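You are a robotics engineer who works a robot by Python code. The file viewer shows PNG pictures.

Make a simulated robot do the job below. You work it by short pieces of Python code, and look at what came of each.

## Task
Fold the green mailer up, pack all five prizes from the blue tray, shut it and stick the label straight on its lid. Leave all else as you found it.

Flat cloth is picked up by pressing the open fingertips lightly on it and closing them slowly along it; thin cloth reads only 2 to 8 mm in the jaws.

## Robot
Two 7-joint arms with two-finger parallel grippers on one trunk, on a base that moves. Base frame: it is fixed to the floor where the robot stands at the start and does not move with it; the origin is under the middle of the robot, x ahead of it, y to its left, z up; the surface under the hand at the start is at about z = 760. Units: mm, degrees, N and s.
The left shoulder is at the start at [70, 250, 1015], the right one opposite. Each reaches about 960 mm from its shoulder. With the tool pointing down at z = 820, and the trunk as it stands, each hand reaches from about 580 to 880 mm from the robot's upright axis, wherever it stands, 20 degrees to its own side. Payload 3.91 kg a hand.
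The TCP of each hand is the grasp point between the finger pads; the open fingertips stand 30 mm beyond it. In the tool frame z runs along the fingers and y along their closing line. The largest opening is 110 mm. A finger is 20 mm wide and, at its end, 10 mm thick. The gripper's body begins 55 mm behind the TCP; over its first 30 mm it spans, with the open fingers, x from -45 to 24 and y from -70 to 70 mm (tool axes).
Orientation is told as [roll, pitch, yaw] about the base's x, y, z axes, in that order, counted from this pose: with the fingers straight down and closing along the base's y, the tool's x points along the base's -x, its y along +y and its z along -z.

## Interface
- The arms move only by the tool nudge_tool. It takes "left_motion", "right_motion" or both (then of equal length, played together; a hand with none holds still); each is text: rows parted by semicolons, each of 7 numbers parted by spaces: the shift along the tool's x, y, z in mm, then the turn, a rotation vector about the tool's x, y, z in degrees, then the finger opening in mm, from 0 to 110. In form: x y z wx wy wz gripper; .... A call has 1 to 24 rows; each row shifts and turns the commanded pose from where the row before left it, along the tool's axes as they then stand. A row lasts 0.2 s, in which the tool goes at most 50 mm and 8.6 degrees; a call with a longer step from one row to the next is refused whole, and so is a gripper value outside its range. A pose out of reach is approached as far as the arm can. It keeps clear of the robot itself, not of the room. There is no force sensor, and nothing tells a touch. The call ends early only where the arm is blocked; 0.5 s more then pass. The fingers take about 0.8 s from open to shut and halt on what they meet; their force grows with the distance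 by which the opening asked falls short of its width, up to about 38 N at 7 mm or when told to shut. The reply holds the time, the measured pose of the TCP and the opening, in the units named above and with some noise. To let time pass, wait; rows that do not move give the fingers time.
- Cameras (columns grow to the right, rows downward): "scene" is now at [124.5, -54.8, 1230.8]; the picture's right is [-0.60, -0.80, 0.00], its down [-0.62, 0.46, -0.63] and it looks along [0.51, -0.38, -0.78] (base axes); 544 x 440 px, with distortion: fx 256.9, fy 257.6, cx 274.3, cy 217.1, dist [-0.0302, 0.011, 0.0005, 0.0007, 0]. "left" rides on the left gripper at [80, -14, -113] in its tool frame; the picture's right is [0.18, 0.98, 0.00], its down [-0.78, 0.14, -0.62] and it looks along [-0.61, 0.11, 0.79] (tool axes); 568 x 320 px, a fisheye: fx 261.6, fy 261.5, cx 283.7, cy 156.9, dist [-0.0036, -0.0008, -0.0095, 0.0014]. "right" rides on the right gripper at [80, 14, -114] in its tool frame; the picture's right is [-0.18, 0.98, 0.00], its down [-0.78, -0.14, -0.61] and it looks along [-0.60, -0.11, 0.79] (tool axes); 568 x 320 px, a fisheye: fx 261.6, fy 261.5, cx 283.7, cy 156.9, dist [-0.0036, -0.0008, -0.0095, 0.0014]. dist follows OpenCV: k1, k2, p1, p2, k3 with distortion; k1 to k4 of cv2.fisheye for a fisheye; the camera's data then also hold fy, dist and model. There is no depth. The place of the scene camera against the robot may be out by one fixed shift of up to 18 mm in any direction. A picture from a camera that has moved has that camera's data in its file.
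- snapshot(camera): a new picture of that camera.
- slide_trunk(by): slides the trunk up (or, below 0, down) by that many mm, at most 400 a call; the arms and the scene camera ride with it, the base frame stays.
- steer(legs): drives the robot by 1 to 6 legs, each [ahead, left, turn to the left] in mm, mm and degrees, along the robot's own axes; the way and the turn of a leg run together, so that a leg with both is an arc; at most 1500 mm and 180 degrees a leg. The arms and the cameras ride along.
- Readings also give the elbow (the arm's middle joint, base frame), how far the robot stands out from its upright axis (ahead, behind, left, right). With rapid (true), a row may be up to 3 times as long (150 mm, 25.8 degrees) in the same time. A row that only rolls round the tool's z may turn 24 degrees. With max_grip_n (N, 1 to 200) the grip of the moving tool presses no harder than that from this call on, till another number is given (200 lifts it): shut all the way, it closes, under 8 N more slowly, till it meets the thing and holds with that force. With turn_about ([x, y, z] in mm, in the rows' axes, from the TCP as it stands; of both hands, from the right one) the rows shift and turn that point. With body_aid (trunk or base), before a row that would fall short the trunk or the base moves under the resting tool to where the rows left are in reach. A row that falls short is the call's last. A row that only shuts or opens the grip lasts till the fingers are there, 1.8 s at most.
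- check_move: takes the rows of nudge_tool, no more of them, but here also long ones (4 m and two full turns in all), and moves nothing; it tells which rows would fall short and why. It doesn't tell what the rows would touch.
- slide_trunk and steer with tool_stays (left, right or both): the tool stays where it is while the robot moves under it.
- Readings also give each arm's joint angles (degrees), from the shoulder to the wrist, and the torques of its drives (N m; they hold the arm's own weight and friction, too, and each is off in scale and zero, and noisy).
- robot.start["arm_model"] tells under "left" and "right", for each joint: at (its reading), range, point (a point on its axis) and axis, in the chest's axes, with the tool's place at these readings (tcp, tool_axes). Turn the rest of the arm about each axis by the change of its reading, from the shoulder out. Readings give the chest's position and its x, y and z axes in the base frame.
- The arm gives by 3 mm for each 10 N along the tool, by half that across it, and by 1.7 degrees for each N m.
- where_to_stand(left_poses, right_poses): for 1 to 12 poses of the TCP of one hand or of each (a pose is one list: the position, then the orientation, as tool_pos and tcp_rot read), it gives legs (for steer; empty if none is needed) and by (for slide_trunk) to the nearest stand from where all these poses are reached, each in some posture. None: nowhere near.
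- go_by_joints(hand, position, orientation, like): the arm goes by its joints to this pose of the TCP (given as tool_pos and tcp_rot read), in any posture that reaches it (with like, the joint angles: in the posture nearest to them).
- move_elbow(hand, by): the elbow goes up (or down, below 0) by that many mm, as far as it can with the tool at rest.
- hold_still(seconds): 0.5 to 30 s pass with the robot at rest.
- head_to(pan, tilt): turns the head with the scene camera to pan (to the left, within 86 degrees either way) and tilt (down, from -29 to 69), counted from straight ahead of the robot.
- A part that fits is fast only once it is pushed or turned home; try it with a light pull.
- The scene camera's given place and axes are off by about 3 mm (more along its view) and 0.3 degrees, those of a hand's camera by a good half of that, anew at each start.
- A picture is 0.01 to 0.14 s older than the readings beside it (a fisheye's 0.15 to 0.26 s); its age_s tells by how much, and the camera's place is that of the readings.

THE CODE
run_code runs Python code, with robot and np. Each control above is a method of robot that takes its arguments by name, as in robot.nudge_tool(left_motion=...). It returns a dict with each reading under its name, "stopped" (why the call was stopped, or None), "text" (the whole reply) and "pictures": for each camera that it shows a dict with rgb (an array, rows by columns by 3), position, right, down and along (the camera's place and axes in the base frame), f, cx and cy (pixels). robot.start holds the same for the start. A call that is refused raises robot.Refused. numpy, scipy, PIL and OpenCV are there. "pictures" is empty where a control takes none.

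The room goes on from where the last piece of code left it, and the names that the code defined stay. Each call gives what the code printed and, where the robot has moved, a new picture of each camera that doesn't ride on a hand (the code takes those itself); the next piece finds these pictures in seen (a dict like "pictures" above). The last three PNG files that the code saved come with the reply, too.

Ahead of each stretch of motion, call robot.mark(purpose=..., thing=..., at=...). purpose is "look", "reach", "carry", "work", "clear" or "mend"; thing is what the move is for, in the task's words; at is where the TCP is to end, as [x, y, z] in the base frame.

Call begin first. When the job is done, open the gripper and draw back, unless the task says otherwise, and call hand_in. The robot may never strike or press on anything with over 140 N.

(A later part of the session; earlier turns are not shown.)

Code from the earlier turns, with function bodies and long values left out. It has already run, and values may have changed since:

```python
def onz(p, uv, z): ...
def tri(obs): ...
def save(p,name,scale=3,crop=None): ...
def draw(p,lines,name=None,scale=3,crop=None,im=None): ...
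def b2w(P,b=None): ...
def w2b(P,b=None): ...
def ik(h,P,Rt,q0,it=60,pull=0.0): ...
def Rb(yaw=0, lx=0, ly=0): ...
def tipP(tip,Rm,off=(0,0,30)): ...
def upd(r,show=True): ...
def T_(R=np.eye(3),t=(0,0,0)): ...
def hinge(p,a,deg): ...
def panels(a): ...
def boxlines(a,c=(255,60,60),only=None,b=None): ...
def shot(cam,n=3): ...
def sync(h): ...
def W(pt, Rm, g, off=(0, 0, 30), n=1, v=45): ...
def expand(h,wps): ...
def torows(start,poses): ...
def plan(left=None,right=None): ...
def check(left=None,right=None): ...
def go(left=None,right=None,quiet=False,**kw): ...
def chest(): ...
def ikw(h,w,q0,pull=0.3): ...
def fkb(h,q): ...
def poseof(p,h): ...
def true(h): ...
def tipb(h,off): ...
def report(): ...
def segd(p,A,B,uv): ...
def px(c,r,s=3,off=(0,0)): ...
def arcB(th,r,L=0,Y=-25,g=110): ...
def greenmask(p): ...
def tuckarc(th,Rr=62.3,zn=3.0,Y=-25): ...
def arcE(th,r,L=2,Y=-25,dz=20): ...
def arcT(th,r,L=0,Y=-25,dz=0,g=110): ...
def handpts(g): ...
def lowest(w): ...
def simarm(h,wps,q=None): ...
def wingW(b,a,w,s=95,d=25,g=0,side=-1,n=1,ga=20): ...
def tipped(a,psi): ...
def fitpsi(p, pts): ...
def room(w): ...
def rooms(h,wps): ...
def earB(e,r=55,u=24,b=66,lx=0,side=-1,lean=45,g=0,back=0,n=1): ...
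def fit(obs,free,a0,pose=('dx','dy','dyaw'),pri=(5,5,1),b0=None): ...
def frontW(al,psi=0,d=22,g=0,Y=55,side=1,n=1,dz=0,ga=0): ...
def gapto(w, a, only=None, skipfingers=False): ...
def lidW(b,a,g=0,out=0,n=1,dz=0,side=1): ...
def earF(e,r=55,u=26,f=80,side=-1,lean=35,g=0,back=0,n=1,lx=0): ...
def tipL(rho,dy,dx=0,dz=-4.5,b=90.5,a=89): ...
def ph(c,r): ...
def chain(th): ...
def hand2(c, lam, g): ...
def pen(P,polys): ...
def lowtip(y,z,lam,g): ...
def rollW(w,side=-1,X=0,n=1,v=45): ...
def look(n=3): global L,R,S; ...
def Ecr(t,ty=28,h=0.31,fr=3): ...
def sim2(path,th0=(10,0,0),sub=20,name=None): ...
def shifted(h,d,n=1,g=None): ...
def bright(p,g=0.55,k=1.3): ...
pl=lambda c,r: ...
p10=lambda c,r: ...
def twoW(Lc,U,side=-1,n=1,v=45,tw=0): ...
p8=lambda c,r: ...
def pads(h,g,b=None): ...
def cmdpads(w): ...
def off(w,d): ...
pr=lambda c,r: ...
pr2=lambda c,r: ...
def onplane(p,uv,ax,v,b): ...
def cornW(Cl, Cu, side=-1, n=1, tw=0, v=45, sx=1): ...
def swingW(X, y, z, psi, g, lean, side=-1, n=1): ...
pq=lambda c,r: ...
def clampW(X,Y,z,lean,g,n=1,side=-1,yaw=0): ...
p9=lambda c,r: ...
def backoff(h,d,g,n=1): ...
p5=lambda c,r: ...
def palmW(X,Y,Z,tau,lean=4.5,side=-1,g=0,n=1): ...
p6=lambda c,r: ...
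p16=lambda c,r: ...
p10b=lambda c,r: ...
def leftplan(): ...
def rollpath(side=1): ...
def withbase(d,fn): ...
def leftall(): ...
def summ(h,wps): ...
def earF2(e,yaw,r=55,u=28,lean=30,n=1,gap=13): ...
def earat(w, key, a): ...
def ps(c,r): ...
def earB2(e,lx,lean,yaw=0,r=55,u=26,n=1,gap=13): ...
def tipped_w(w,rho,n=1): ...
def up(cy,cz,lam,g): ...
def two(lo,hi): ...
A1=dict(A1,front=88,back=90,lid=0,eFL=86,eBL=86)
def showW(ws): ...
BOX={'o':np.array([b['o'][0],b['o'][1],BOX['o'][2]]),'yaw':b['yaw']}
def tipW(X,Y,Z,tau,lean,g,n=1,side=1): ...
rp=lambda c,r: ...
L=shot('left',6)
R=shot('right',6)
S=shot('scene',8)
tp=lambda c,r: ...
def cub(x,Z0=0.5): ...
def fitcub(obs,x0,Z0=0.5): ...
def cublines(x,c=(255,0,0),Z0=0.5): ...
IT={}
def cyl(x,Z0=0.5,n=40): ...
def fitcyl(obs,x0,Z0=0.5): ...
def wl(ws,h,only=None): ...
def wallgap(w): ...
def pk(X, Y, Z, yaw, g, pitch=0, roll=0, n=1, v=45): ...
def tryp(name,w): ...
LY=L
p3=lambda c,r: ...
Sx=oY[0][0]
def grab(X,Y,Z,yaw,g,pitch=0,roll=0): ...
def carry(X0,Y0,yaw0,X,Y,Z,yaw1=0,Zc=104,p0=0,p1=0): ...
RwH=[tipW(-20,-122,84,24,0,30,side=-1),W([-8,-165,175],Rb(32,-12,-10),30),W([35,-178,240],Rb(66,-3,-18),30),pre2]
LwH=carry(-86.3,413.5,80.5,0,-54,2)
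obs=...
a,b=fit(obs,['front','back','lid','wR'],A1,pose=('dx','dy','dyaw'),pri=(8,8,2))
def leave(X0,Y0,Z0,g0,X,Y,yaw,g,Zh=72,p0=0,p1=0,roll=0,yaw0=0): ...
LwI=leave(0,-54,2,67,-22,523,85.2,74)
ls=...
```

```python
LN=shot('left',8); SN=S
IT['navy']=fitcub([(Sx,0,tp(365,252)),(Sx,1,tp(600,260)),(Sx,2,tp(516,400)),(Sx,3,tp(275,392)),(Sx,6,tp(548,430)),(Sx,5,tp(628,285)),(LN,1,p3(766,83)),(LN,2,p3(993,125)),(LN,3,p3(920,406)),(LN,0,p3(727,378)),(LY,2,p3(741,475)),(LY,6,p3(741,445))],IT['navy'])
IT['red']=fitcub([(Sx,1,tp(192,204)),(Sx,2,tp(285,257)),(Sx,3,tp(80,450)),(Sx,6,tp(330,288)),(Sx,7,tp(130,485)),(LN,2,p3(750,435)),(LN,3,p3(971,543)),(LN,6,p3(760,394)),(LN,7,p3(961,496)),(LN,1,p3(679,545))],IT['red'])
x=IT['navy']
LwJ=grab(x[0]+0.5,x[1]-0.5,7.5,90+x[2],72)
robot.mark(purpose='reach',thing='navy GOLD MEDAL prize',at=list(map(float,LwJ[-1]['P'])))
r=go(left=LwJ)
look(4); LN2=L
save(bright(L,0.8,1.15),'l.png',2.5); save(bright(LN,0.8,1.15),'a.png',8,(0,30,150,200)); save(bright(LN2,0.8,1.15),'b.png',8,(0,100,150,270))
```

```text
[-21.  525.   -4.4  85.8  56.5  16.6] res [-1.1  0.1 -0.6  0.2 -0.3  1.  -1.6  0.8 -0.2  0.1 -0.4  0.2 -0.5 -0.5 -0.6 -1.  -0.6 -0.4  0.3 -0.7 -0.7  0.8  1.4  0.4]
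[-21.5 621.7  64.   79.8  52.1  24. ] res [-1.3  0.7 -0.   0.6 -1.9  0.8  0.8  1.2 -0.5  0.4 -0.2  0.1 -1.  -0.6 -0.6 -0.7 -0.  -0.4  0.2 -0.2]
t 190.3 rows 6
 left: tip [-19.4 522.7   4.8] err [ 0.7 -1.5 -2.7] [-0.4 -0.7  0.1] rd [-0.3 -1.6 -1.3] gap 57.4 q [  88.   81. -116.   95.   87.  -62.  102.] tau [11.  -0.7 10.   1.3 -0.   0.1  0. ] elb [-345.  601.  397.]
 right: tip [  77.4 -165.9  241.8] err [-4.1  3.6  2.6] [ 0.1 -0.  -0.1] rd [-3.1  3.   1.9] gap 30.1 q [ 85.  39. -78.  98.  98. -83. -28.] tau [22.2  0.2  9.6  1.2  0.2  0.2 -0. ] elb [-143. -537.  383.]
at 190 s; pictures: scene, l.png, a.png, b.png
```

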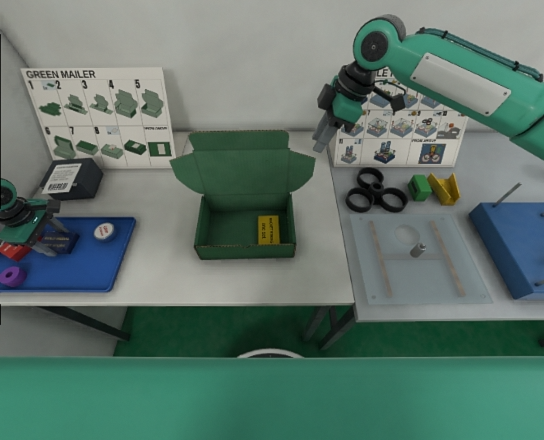

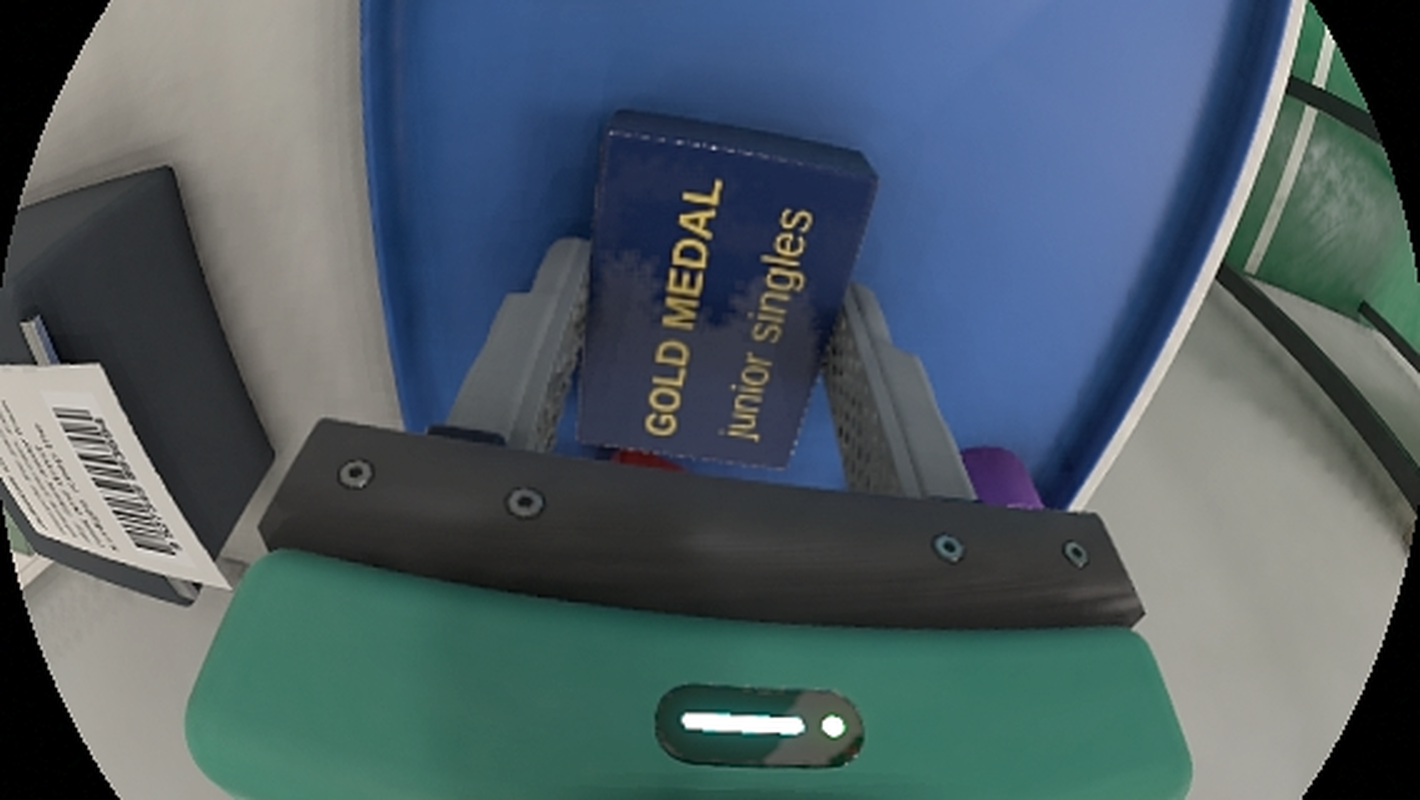

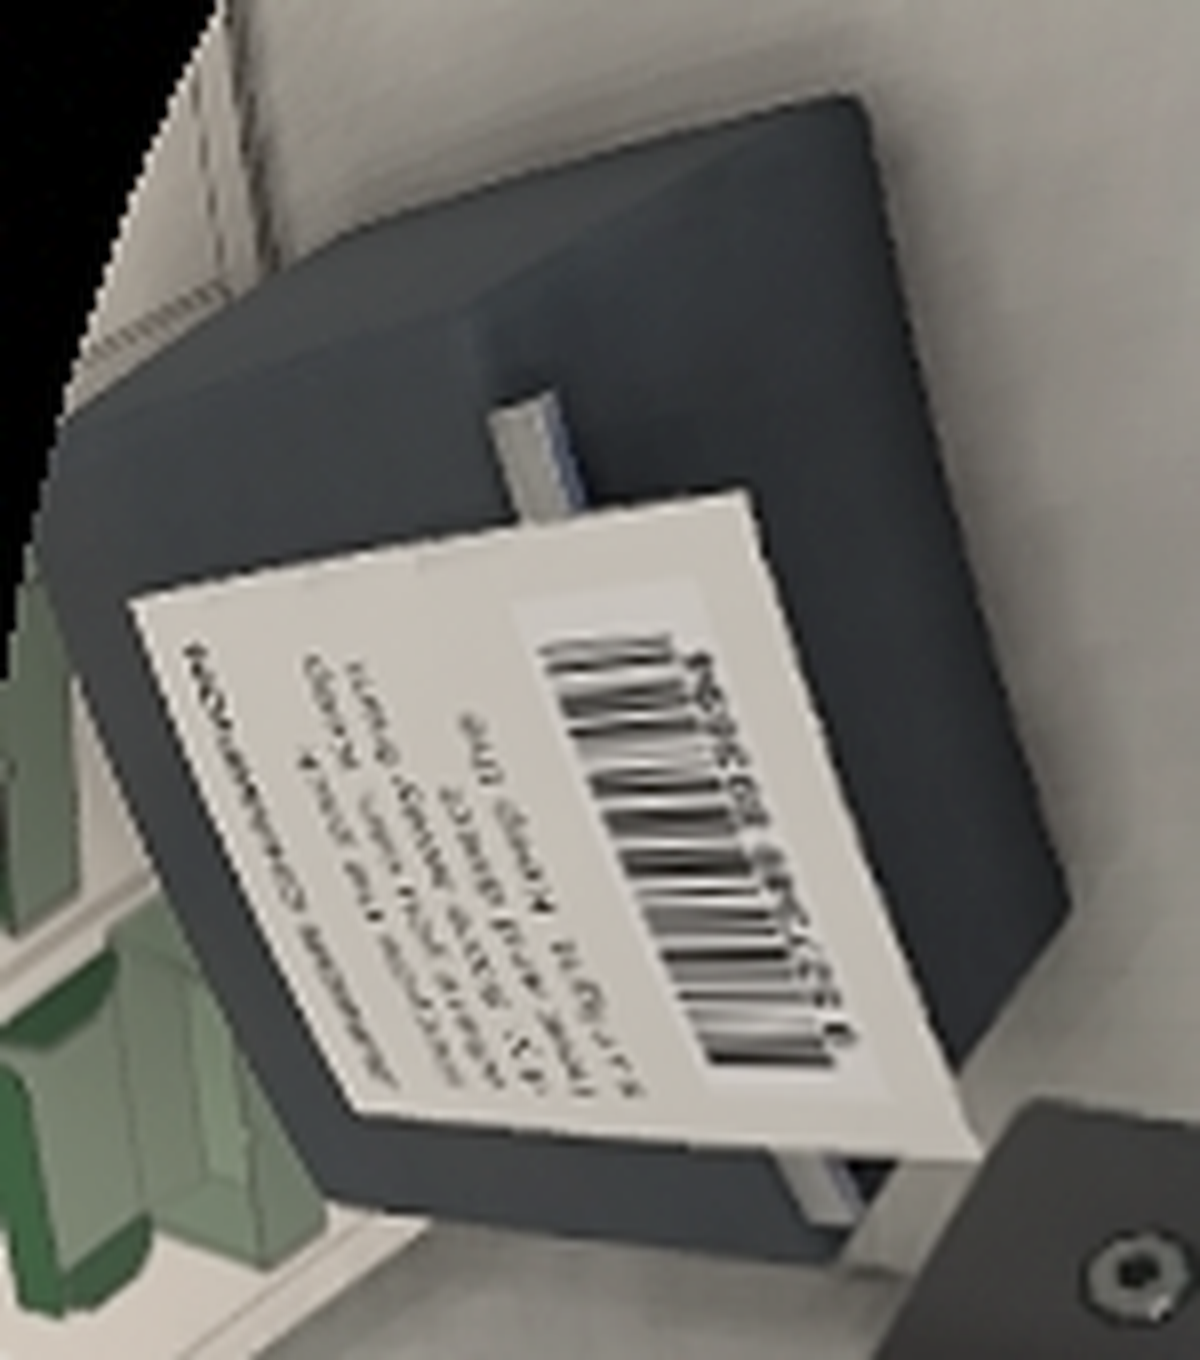

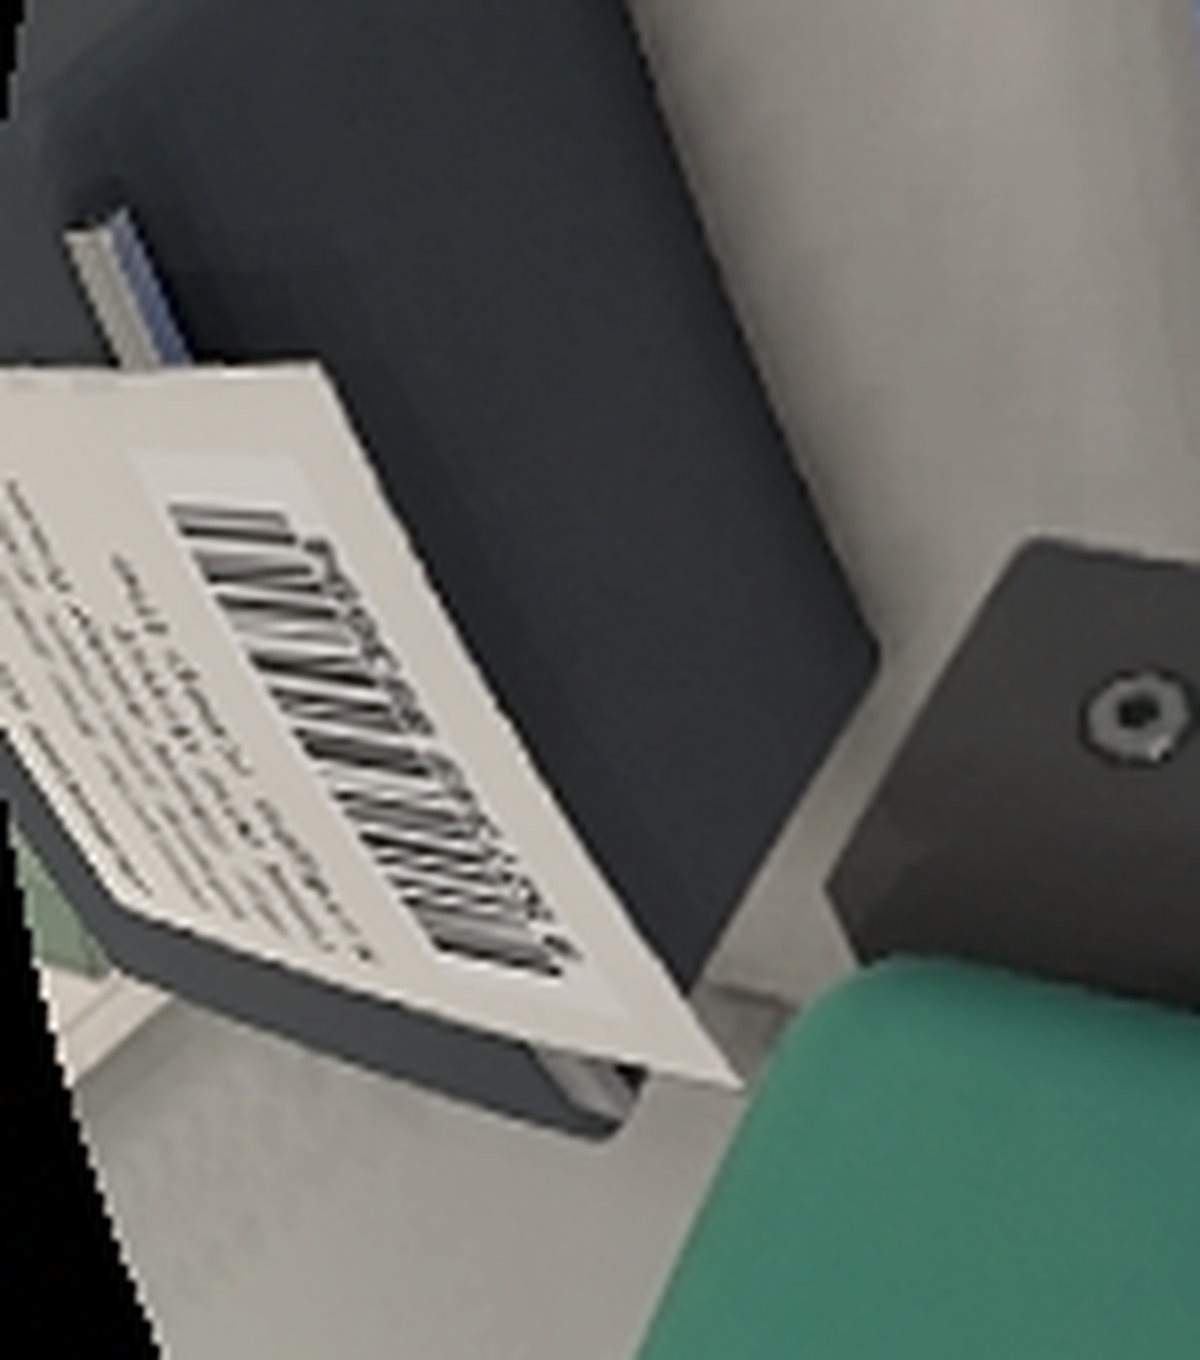

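```python
x=IT['navy']
for uvS,uvR in[(ps(713,743),ph(781,156)),]: 
    X_,e=tri([(SN,uvS),(R,uvR)]); print('yellow far-left top corner',w2b(X_).round(1),e)
LwK=carry(x[0]+0.5,x[1]-0.5,90+x[2],0,-54,16.5,Zc=108)
summ('left',LwK)
robot.mark(purpose='carry',thing='navy GOLD MEDAL prize',at=list(map(float,LwK[-1]['P'])))
r=go(left=LwK)
look(4)
save(bright(L,0.7,1.2),'l.png',2); save(bright(R,0.7,1.2),'r.png',5,(250,0,430,150)); save(S,'s.png',4,(160,150,340,290))
```

```text
yellow far-left top corner [ 46.6 -27.   17.9] [0.7204115513083096, 0.7204115513082942]
  elbow Y 236.0 539.0 err 0.0 q min [  85.   16. -114.   97.   82.  -76.   85.] max [  96.   83. -106.  119.   88.  -68.  100.] step [3. 6. 1. 6. 3. 3. 3.]
t 194.2 rows 18
 left: tip [ -5.  -56.6  18.4] err [-5.1 -2.4  1.9] [-0.4 -0.2 -0.2] rd [-3.1 -1.3  2.5] gap 57.4 q [  86.   16. -110.   99.   82.  -69.   87.] tau [20.  -1.6  8.2  2.4 -0.  -0.  -0.1] elb [-49. 288. 369.]
 right: tip [  77.8 -166.1  242.7] err [-3.7  3.5  3.4] [ 0.1 -0.1 -0.1] rd [-1.1  1.5  1.9] gap 30.1 q [ 85.  39. -78.  98.  98. -83. -28.] tau [21.4 -0.1  9.6  0.2  0.3  0.3 -0. ] elb [-144. -537.  380.]
at 194 s; pictures: scene, l.png, r.png, s.png
```

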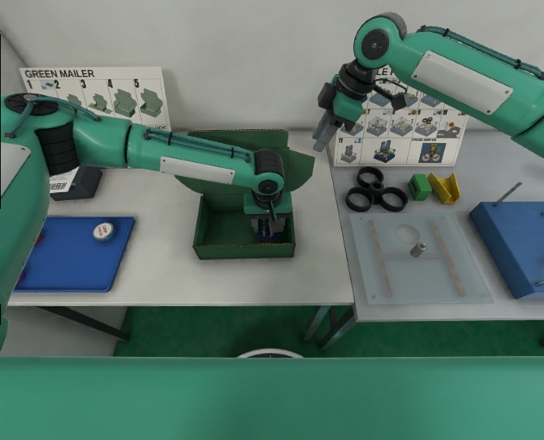

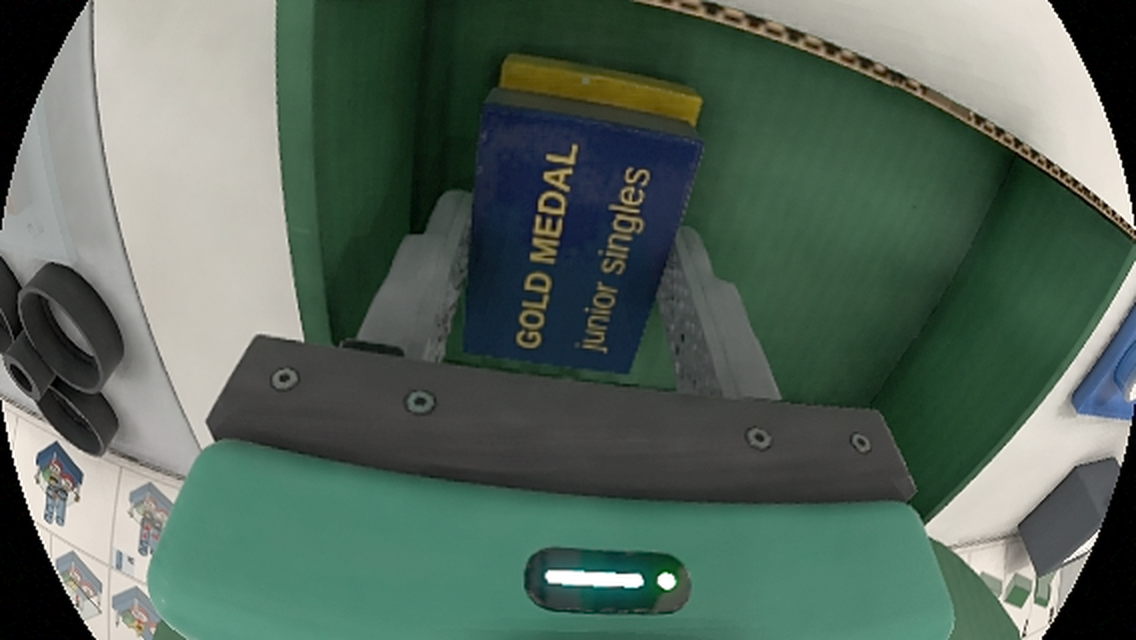

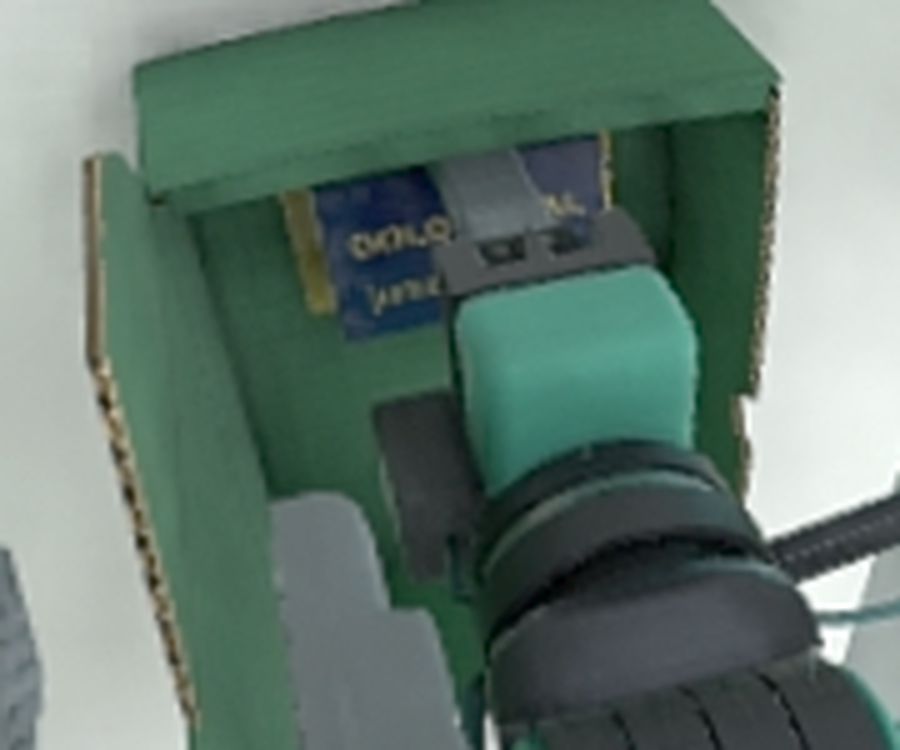

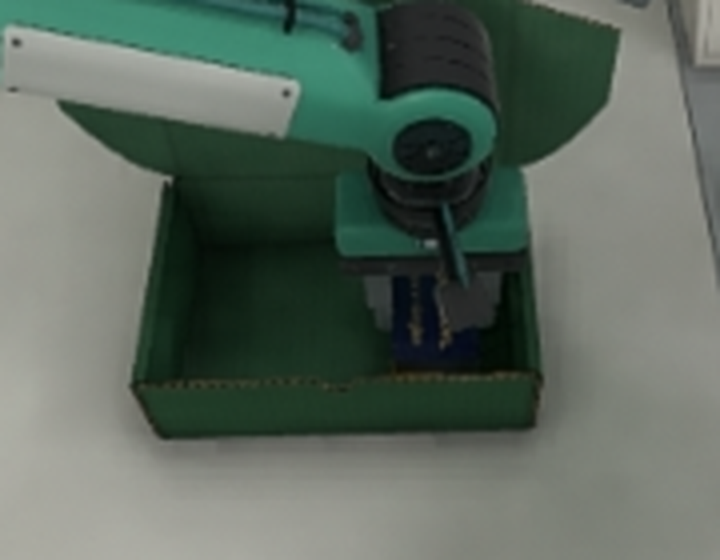

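```python
LwI=leave(0,-54,16.5,68,-16,598,-26,68,Zh=70)
summ('left',LwI); check(LwI); print(min(wallgap(p) for p in expand('left',LwI)),[gapto(p,A1,['lid','wL','tuck','front','iL','iR','back']) for p in expand('left',LwI)][:10])
robot.mark(purpose='clear',thing='navy GOLD MEDAL prize',at=list(map(float,LwI[1]['P'])))
r=go(left=LwI[:1],quiet=True)
robot.mark(purpose='reach',thing='red WRISTBANDS prize',at=list(map(float,LwI[-1]['P'])))
r=go(left=LwI[1:])
look(5); LRd=L
ls=sum([cublines(IT[k],(255,255,255)) for k in('red',)],[])+[(b2w(c),(255,255,255)) for k in('tin','tape') for c in cyl(IT[k])]
ls+=[(b2w([[-200,Y,-2],[300,Y,-2]]),c) for Y,c in((694,(255,0,0)),(709,(0,255,0)))]
draw(bright(L,0.8,1.15),ls,'l.png',3); save(bright(R,0.7,1.2),'r.png',4,(250,0,430,150)); save(S,'s.png',4,(0,130,340,310))
```

```text
elbow Y 234.0 540.0 err 0.0 q min [  86.   16. -117.   88.   83.  -77.  -21.] max [ 102.   85. -107.  119.   91.  -69.   86.] step [3. 7. 2. 6. 3. 3. 9.]
18 rows: every row is in reach
40.048719930863285 [{'lid': 37, 'tuck': 21, 'iR': 12}, {'lid': 38, 'tuck': 19, 'iR': 14}, {'tuck': 24}, {'tuck': 28}, {'tuck': 30, 'iL': 36}, {'tuck': 34, 'iL': 30}, {'tuck': 39, 'iL': 37}, {'iL': 31}, {}, {}]
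t 199.9 rows 17
 left: tip [-18.2 597.8  68.6] err [-2.3  0.1 -1.4] [-0.5 -0.3 -0.1] rd [-2.6  0.5 -0. ] gap 68.7 q [  91.   86. -109.   88.   91.  -71.  -22.] tau [ 9.4 -0.1  9.2  0.9 -0.1  0.   0.2] elb [-373.  604.  400.]
 right: tip [  78.9 -165.9  241.9] err [-2.5  3.7  2.7] [ 0. -0.  0.] rd [-3.1  2.1  1.9] gap 30.1 q [ 85.  39. -78.  98.  98. -83. -28.] tau [22.2  0.4  9.6  0.7  0.3  0.2 -0. ] elb [-143. -536.  384.]
at 200 s; pictures: scene, l.png, r.png, s.png
```

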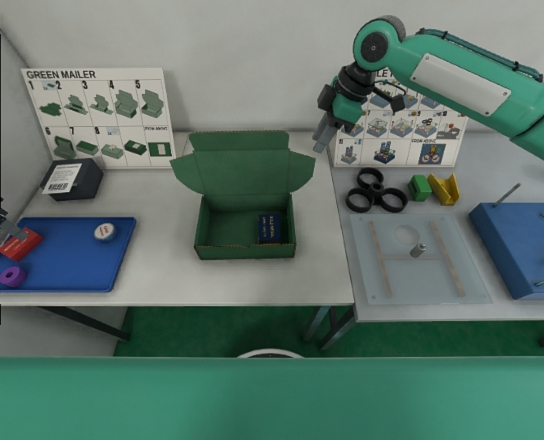

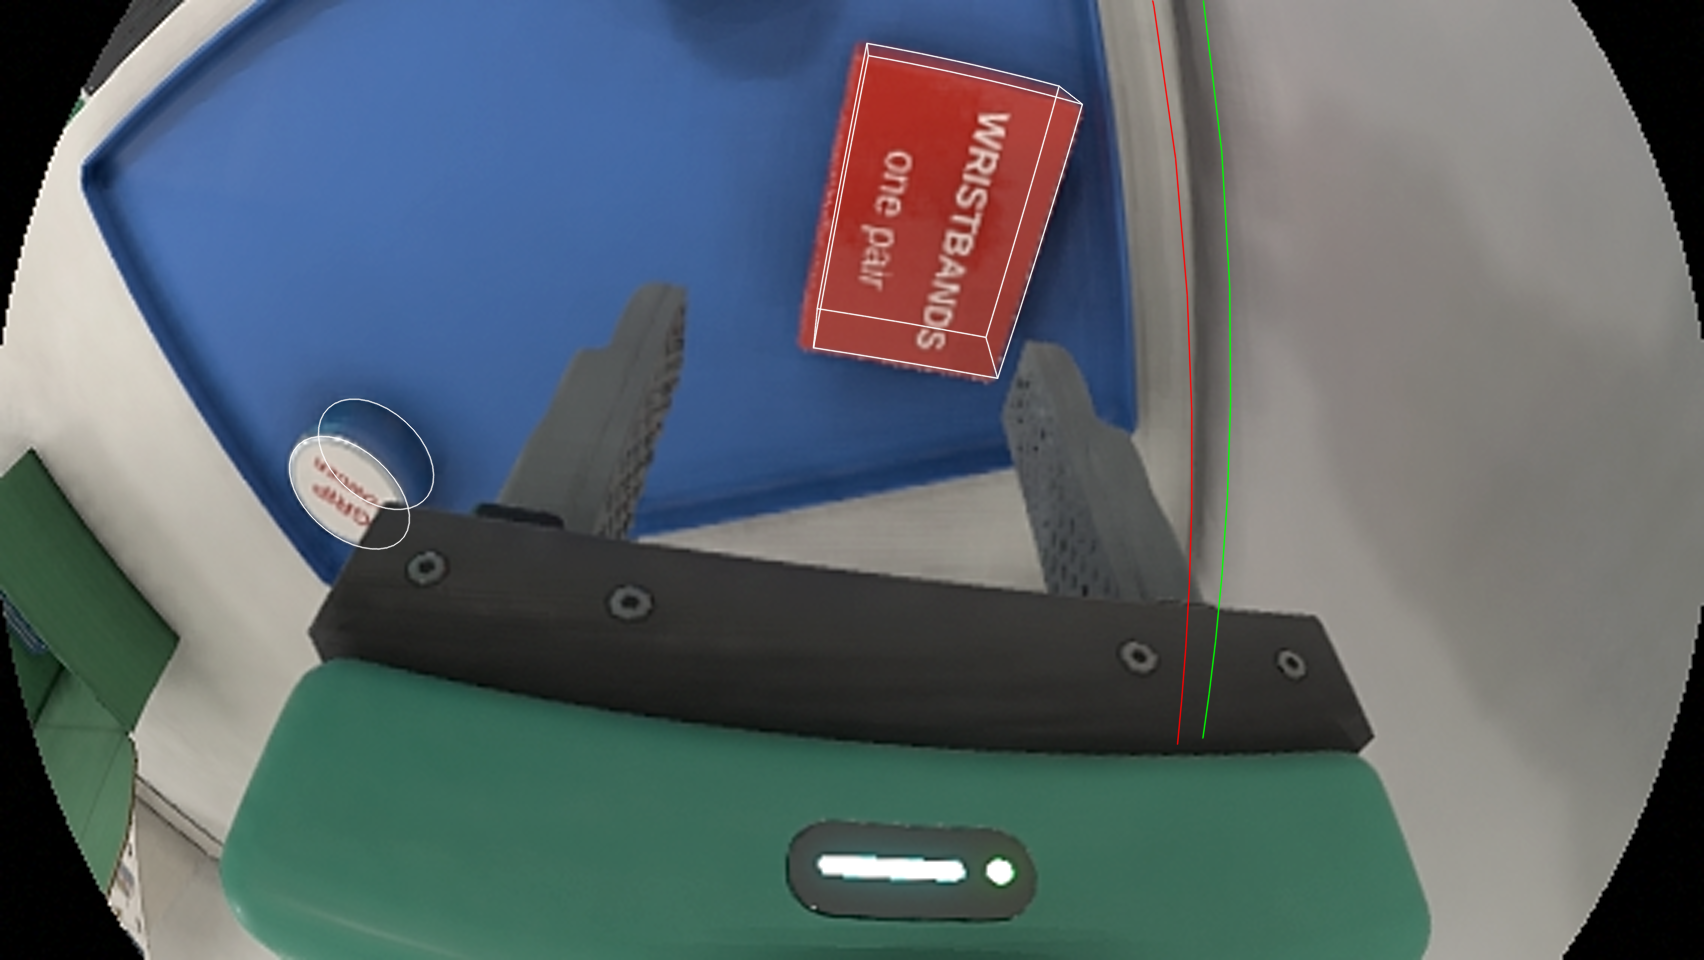

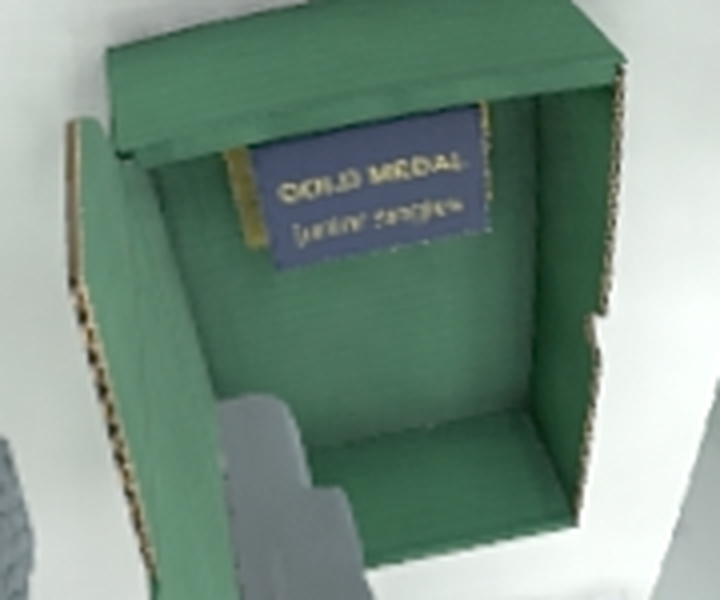

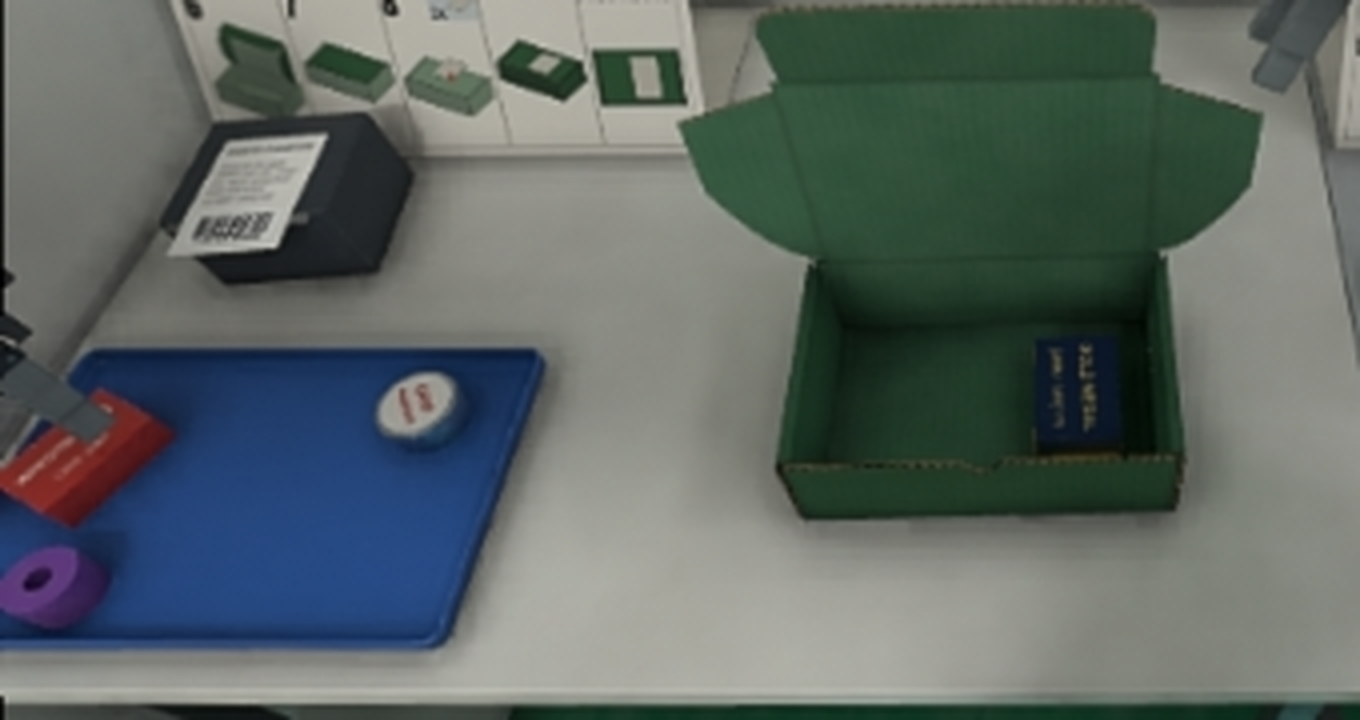

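```python
IT['red']=fitcub([(Sx,1,tp(192,204)),(Sx,2,tp(285,257)),(Sx,3,tp(80,450)),(LN,2,p3(750,435)),(LN,3,p3(971,543)),(LN,6,p3(760,394)),(LN,7,p3(961,496)),(LN,1,p3(679,545)),
 (LRd,3,p3(855,52)),(LRd,0,p3(1082,104)),(LRd,1,p3(993,381)),(LRd,2,p3(797,346))],IT['red'])
x=IT['red']
C=np.array([w2b(onz(LRd,p3(*q),BOX['o'][2]+0.5+x[5])[0]) for q in[(855,52),(1082,104),(993,381),(797,346)]]); print(C.round(1),C.mean(0))
print('rim inner',[w2b(onz(LRd,p3(*q),BOX['o'][2]+1)[0]).round(0) for q in[(1100,150),(1114,260),(1117,350)]])
c=C.mean(0); ax=((C[2]+C[3])-(C[0]+C[1]))/2; yaw=np.degrees(np.arctan2(ax[1],ax[0])); print(yaw)
gx,gy=c[:2]+5*ax[:2]/np.linalg.norm(ax[:2])+[1,0.5]
LwJ=[pk(gx,gy-1,40,yaw,68)]+grab(gx,gy,11,yaw,68)
print(cmdpads(LwJ[-3]),wallgap(LwJ[-3]))
```

```text
[-22.  620.3  63.6  80.   53.3  25.5] res [-1.4  0.4  0.2  0.6 -2.   0.8  0.8 -0.9  0.4 -0.7  0.6 -2.5  1.1 -1.6  0.1 -0.1  1.5  0.7 -0.4  0.4  0.2  0.   2.3  0.9]
[[-70.5 613.3  26. ]
 [-46.3 662.3  26. ]
 [ 25.6 626.3  26. ]
 [  0.6 577.1  26. ]] [-22.65 619.75  26.  ]
rim inner [array([-26., 671.,   1.]), array([  9., 670.,   1.]), array([ 40., 668.,   1.])]
-26.808812355269936
[array([-23.6, 583.1,  11. ]), array([-41.4, 592.2,  11. ]), array([  7.1, 643.8,  11. ]), array([-10.8, 652.9,  11. ])] 18.938048408115606
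at 200 s; pictures: none, as the robot has not moved
```

```python
robot.mark(purpose='reach',thing='red WRISTBANDS prize',at=list(map(float,LwJ[-1]['P'])))
r=go(left=LwJ)
look(4); LRd2=L
save(bright(L,0.8,1.15),'l.png',2.5)
X_,e=tri([(S,px(1037,341,4,(0,130))),(R,px(275,270,4,(250,0)))]); print('navy far-left top corner',w2b(X_).round(1),e)
import os; [os.remove(f) for f in('r.png','s.png')]
```

```text
t 202.3 rows 6
 left: tip [-18.1 618.1   7.6] err [-1.2  0.3 -3.5] [-0.4 -0.5 -0. ] rd [-1.4  0.8 -3.1] gap 53.7 q [  84.   82. -111.   81.   94.  -62.  -27.] tau [10.6  2.5  9.3  0.4 -0.  -0.   0. ] elb [-354.  602.  393.]
 right: tip [  78.9 -165.9  242. ] err [-2.5  3.7  2.8] [ 0. -0.  0.] rd [-3.1  2.1  1.9] gap 30.1 q [ 85.  39. -78.  98.  98. -83. -28.] tau [21.8 -0.2  9.3  0.9  0.3  0.2 -0. ] elb [-142. -536.  385.]
navy far-left top corner [ 39.4 -29.2  33.9] [2.513387038359927, 2.5133870383599475]
at 202 s; pictures: scene, l.png
```

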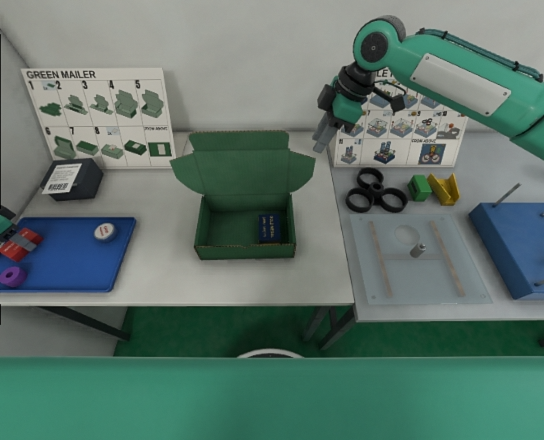

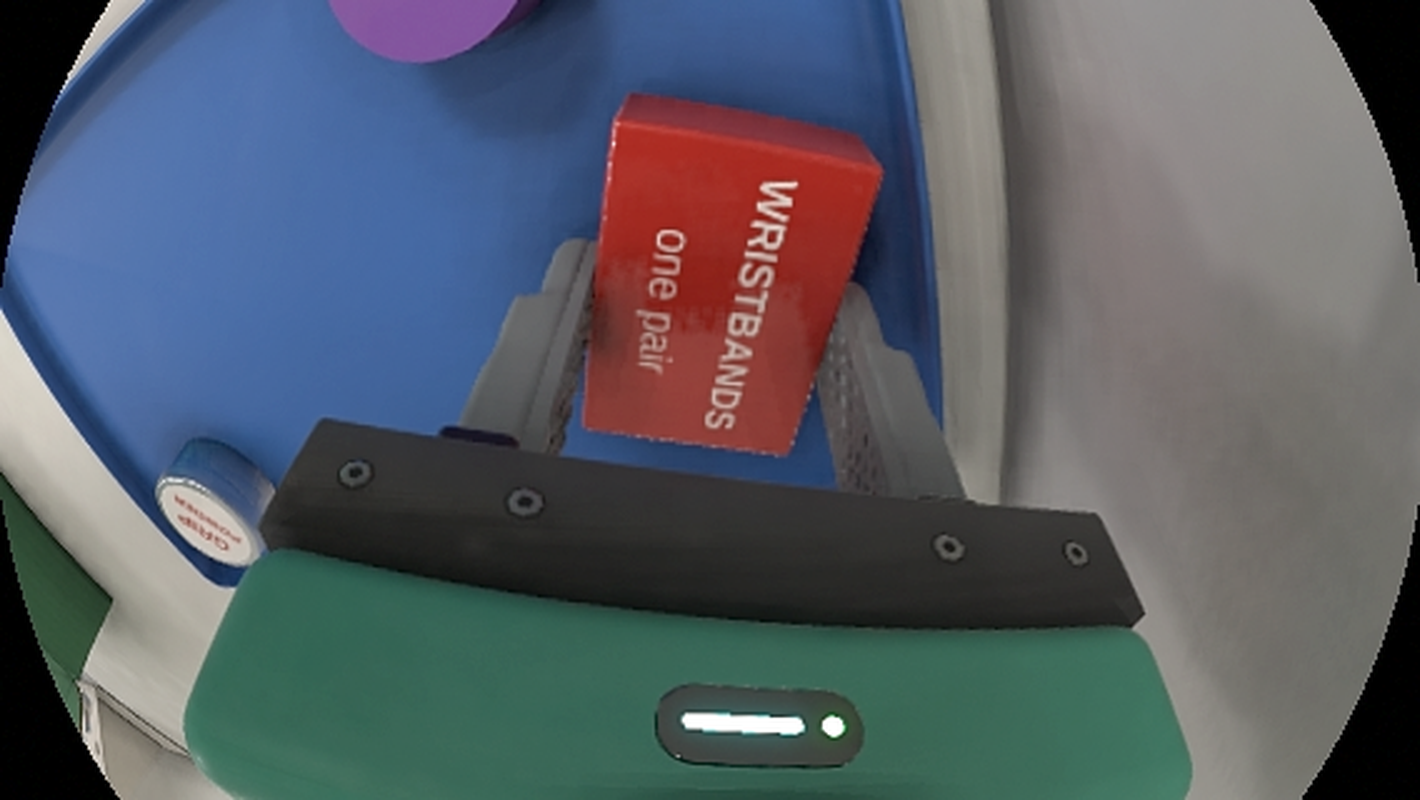

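```python
LwK=carry(gx,gy,yaw,3,-54,39,Zc=110)
summ('left',LwK); print(min(wallgap(p) for p in expand('left',LwK)))
robot.mark(purpose='carry',thing='red WRISTBANDS prize',at=list(map(float,LwK[-1]['P'])))
r=go(left=LwK)
look(4)
save(bright(L,0.7,1.2),'l.png',2); save(bright(R,0.7,1.2),'r.png',5,(250,0,430,150)); save(S,'s.png',4,(160,150,340,290))
```

```text
elbow Y 245.0 541.0 err 0.0 q min [  83.   18. -109.   84.   81.  -79.  -24.] max [  92.   85. -101.  120.   92.  -69.   85.] step [2. 6. 1. 6. 2. 2. 8.]
23.091365557505355
t 207.0 rows 21
 left: tip [  0.6 -56.2  40.3] err [-2.6 -2.   1.3] [-0.3 -0.5 -0.3] rd [-0.9 -0.6  1.6] gap 53.7 q [  83.   18. -104.   99.   80.  -75.   86.] tau [21.2 -2.   8.4  2.2 -0.1  0.3  0.2] elb [-52. 303. 358.]
 right: tip [  78.5 -166.2  241.8] err [-3.   3.3  2.5] [ 0.3 -0.  -0.1] rd [-3.3  1.   2.8] gap 30.1 q [ 85.  39. -78.  98.  98. -83. -28.] tau [21.4 -0.3  9.5  0.5  0.3  0.2 -0.1] elb [-142. -536.  385.]
at 207 s; pictures: scene, l.png, r.png, s.png
```

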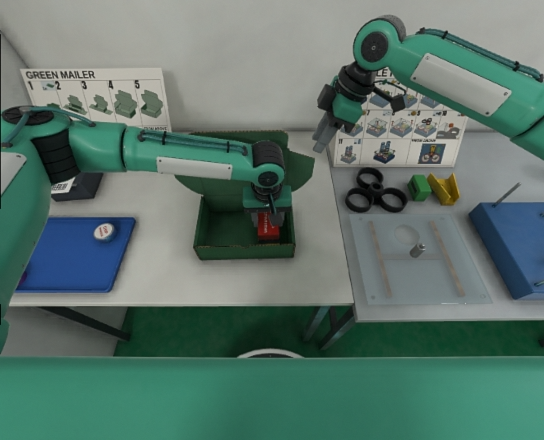

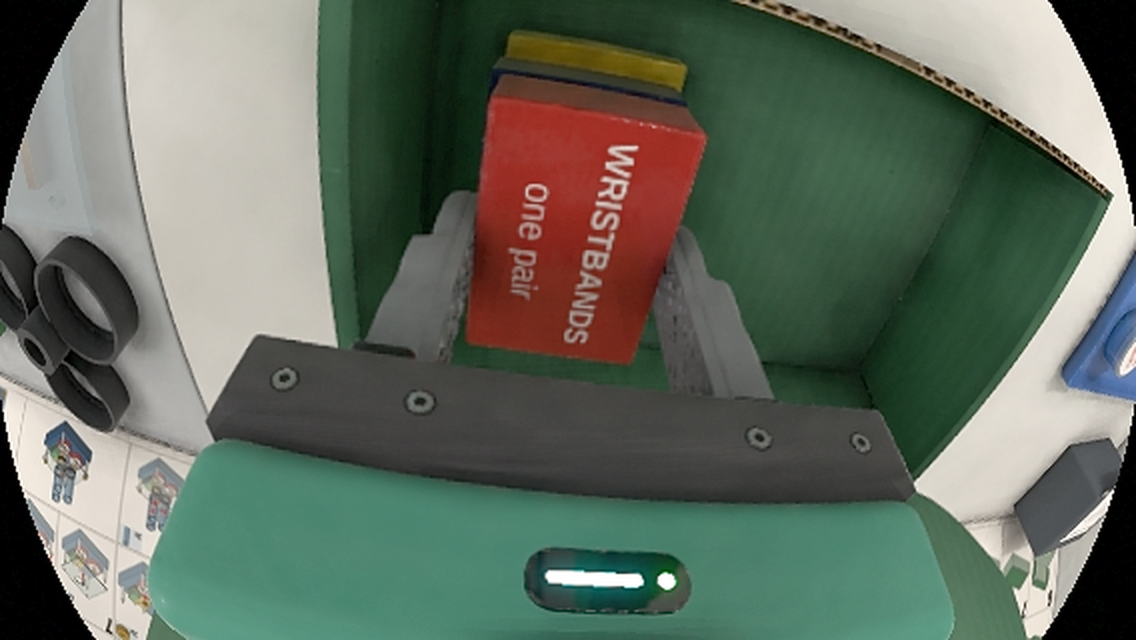

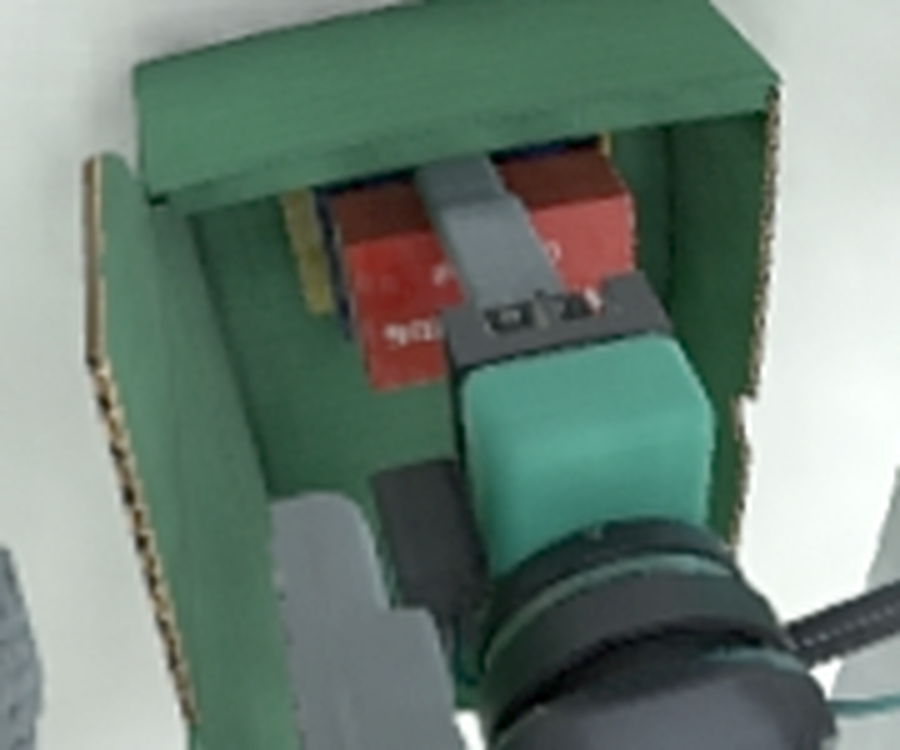

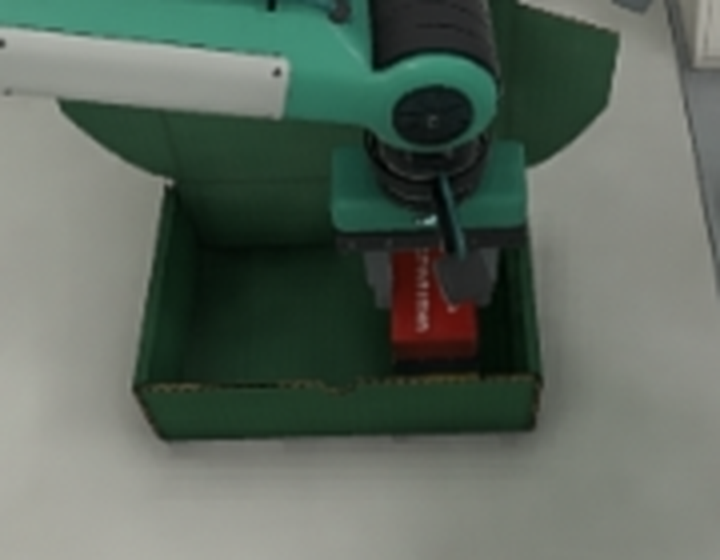

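```python
LwI=leave(3,-54,39,66,-114,590,0,64,Zh=66,p1=12)
LwI[-2]=pk(-100,520,98,0,64,11)
summ('left',LwI); check(LwI); print(min(wallgap(p) for p in expand('left',LwI)),[gapto(p,A1,['lid','wL','tuck','front','iL','iR','back']) for p in expand('left',LwI)][:10])
robot.mark(purpose='clear',thing='red WRISTBANDS prize',at=list(map(float,LwI[1]['P'])))
r=go(left=LwI[:1],quiet=True)
robot.mark(purpose='reach',thing='purple tape roll prize',at=list(map(float,LwI[-1]['P'])))
r=go(left=LwI[1:])
look(5); LT=L
ls=[(b2w(c),(255,255,255)) for k in('tin','tape') for c in cyl(IT[k])]
draw(bright(L,0.8,1.15),ls,'l.png',3); save(bright(R,0.7,1.2),'r.png',4,(250,0,430,150)); save(S,'s.png',4,(0,130,340,310))
```

```text
elbow Y 245.0 543.0 err 0.0 q min [  83.   18. -111.   98.   74.  -79.    6.] max [  94.  106. -101.  128.   85.  -61.   85.] step [3. 8. 2. 5. 3. 3. 8.]
18 rows: every row is in reach
61.22285097747806 [{'lid': 35, 'tuck': 20, 'iR': 13}, {'lid': 37, 'tuck': 17, 'iR': 19}, {'lid': 43, 'tuck': 25}, {'tuck': 31}, {'tuck': 37, 'iL': 38}, {'tuck': 43, 'iL': 30}, {'iL': 37}, {'iL': 30}, {}, {}]
t 212.1 rows 17
 left: tip [-115.   589.    61.7] err [-1.1 -0.7 -4.3] [-0.4 -0.2 -0.3] rd [-1.3  1.9 -3.3] gap 64.5 q [  94.  106. -114.  107.   82.  -59.    5.] tau [ 1.5 -2.4 10.3  2.4 -0.1  0.1  0. ] elb [-516.  601.  397.]
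 right: tip [  77.5 -165.5  241.8] err [-3.9  4.1  2.6] [ 0. -0. -0.] rd [-2.8  3.4  1.6] gap 30.1 q [ 85.  39. -78.  98.  98. -82. -28.] tau [22.5  0.2  9.5  0.6  0.3  0.1  0. ] elb [-142. -535.  388.]
at 212 s; pictures: scene, l.png, r.png, s.png
```

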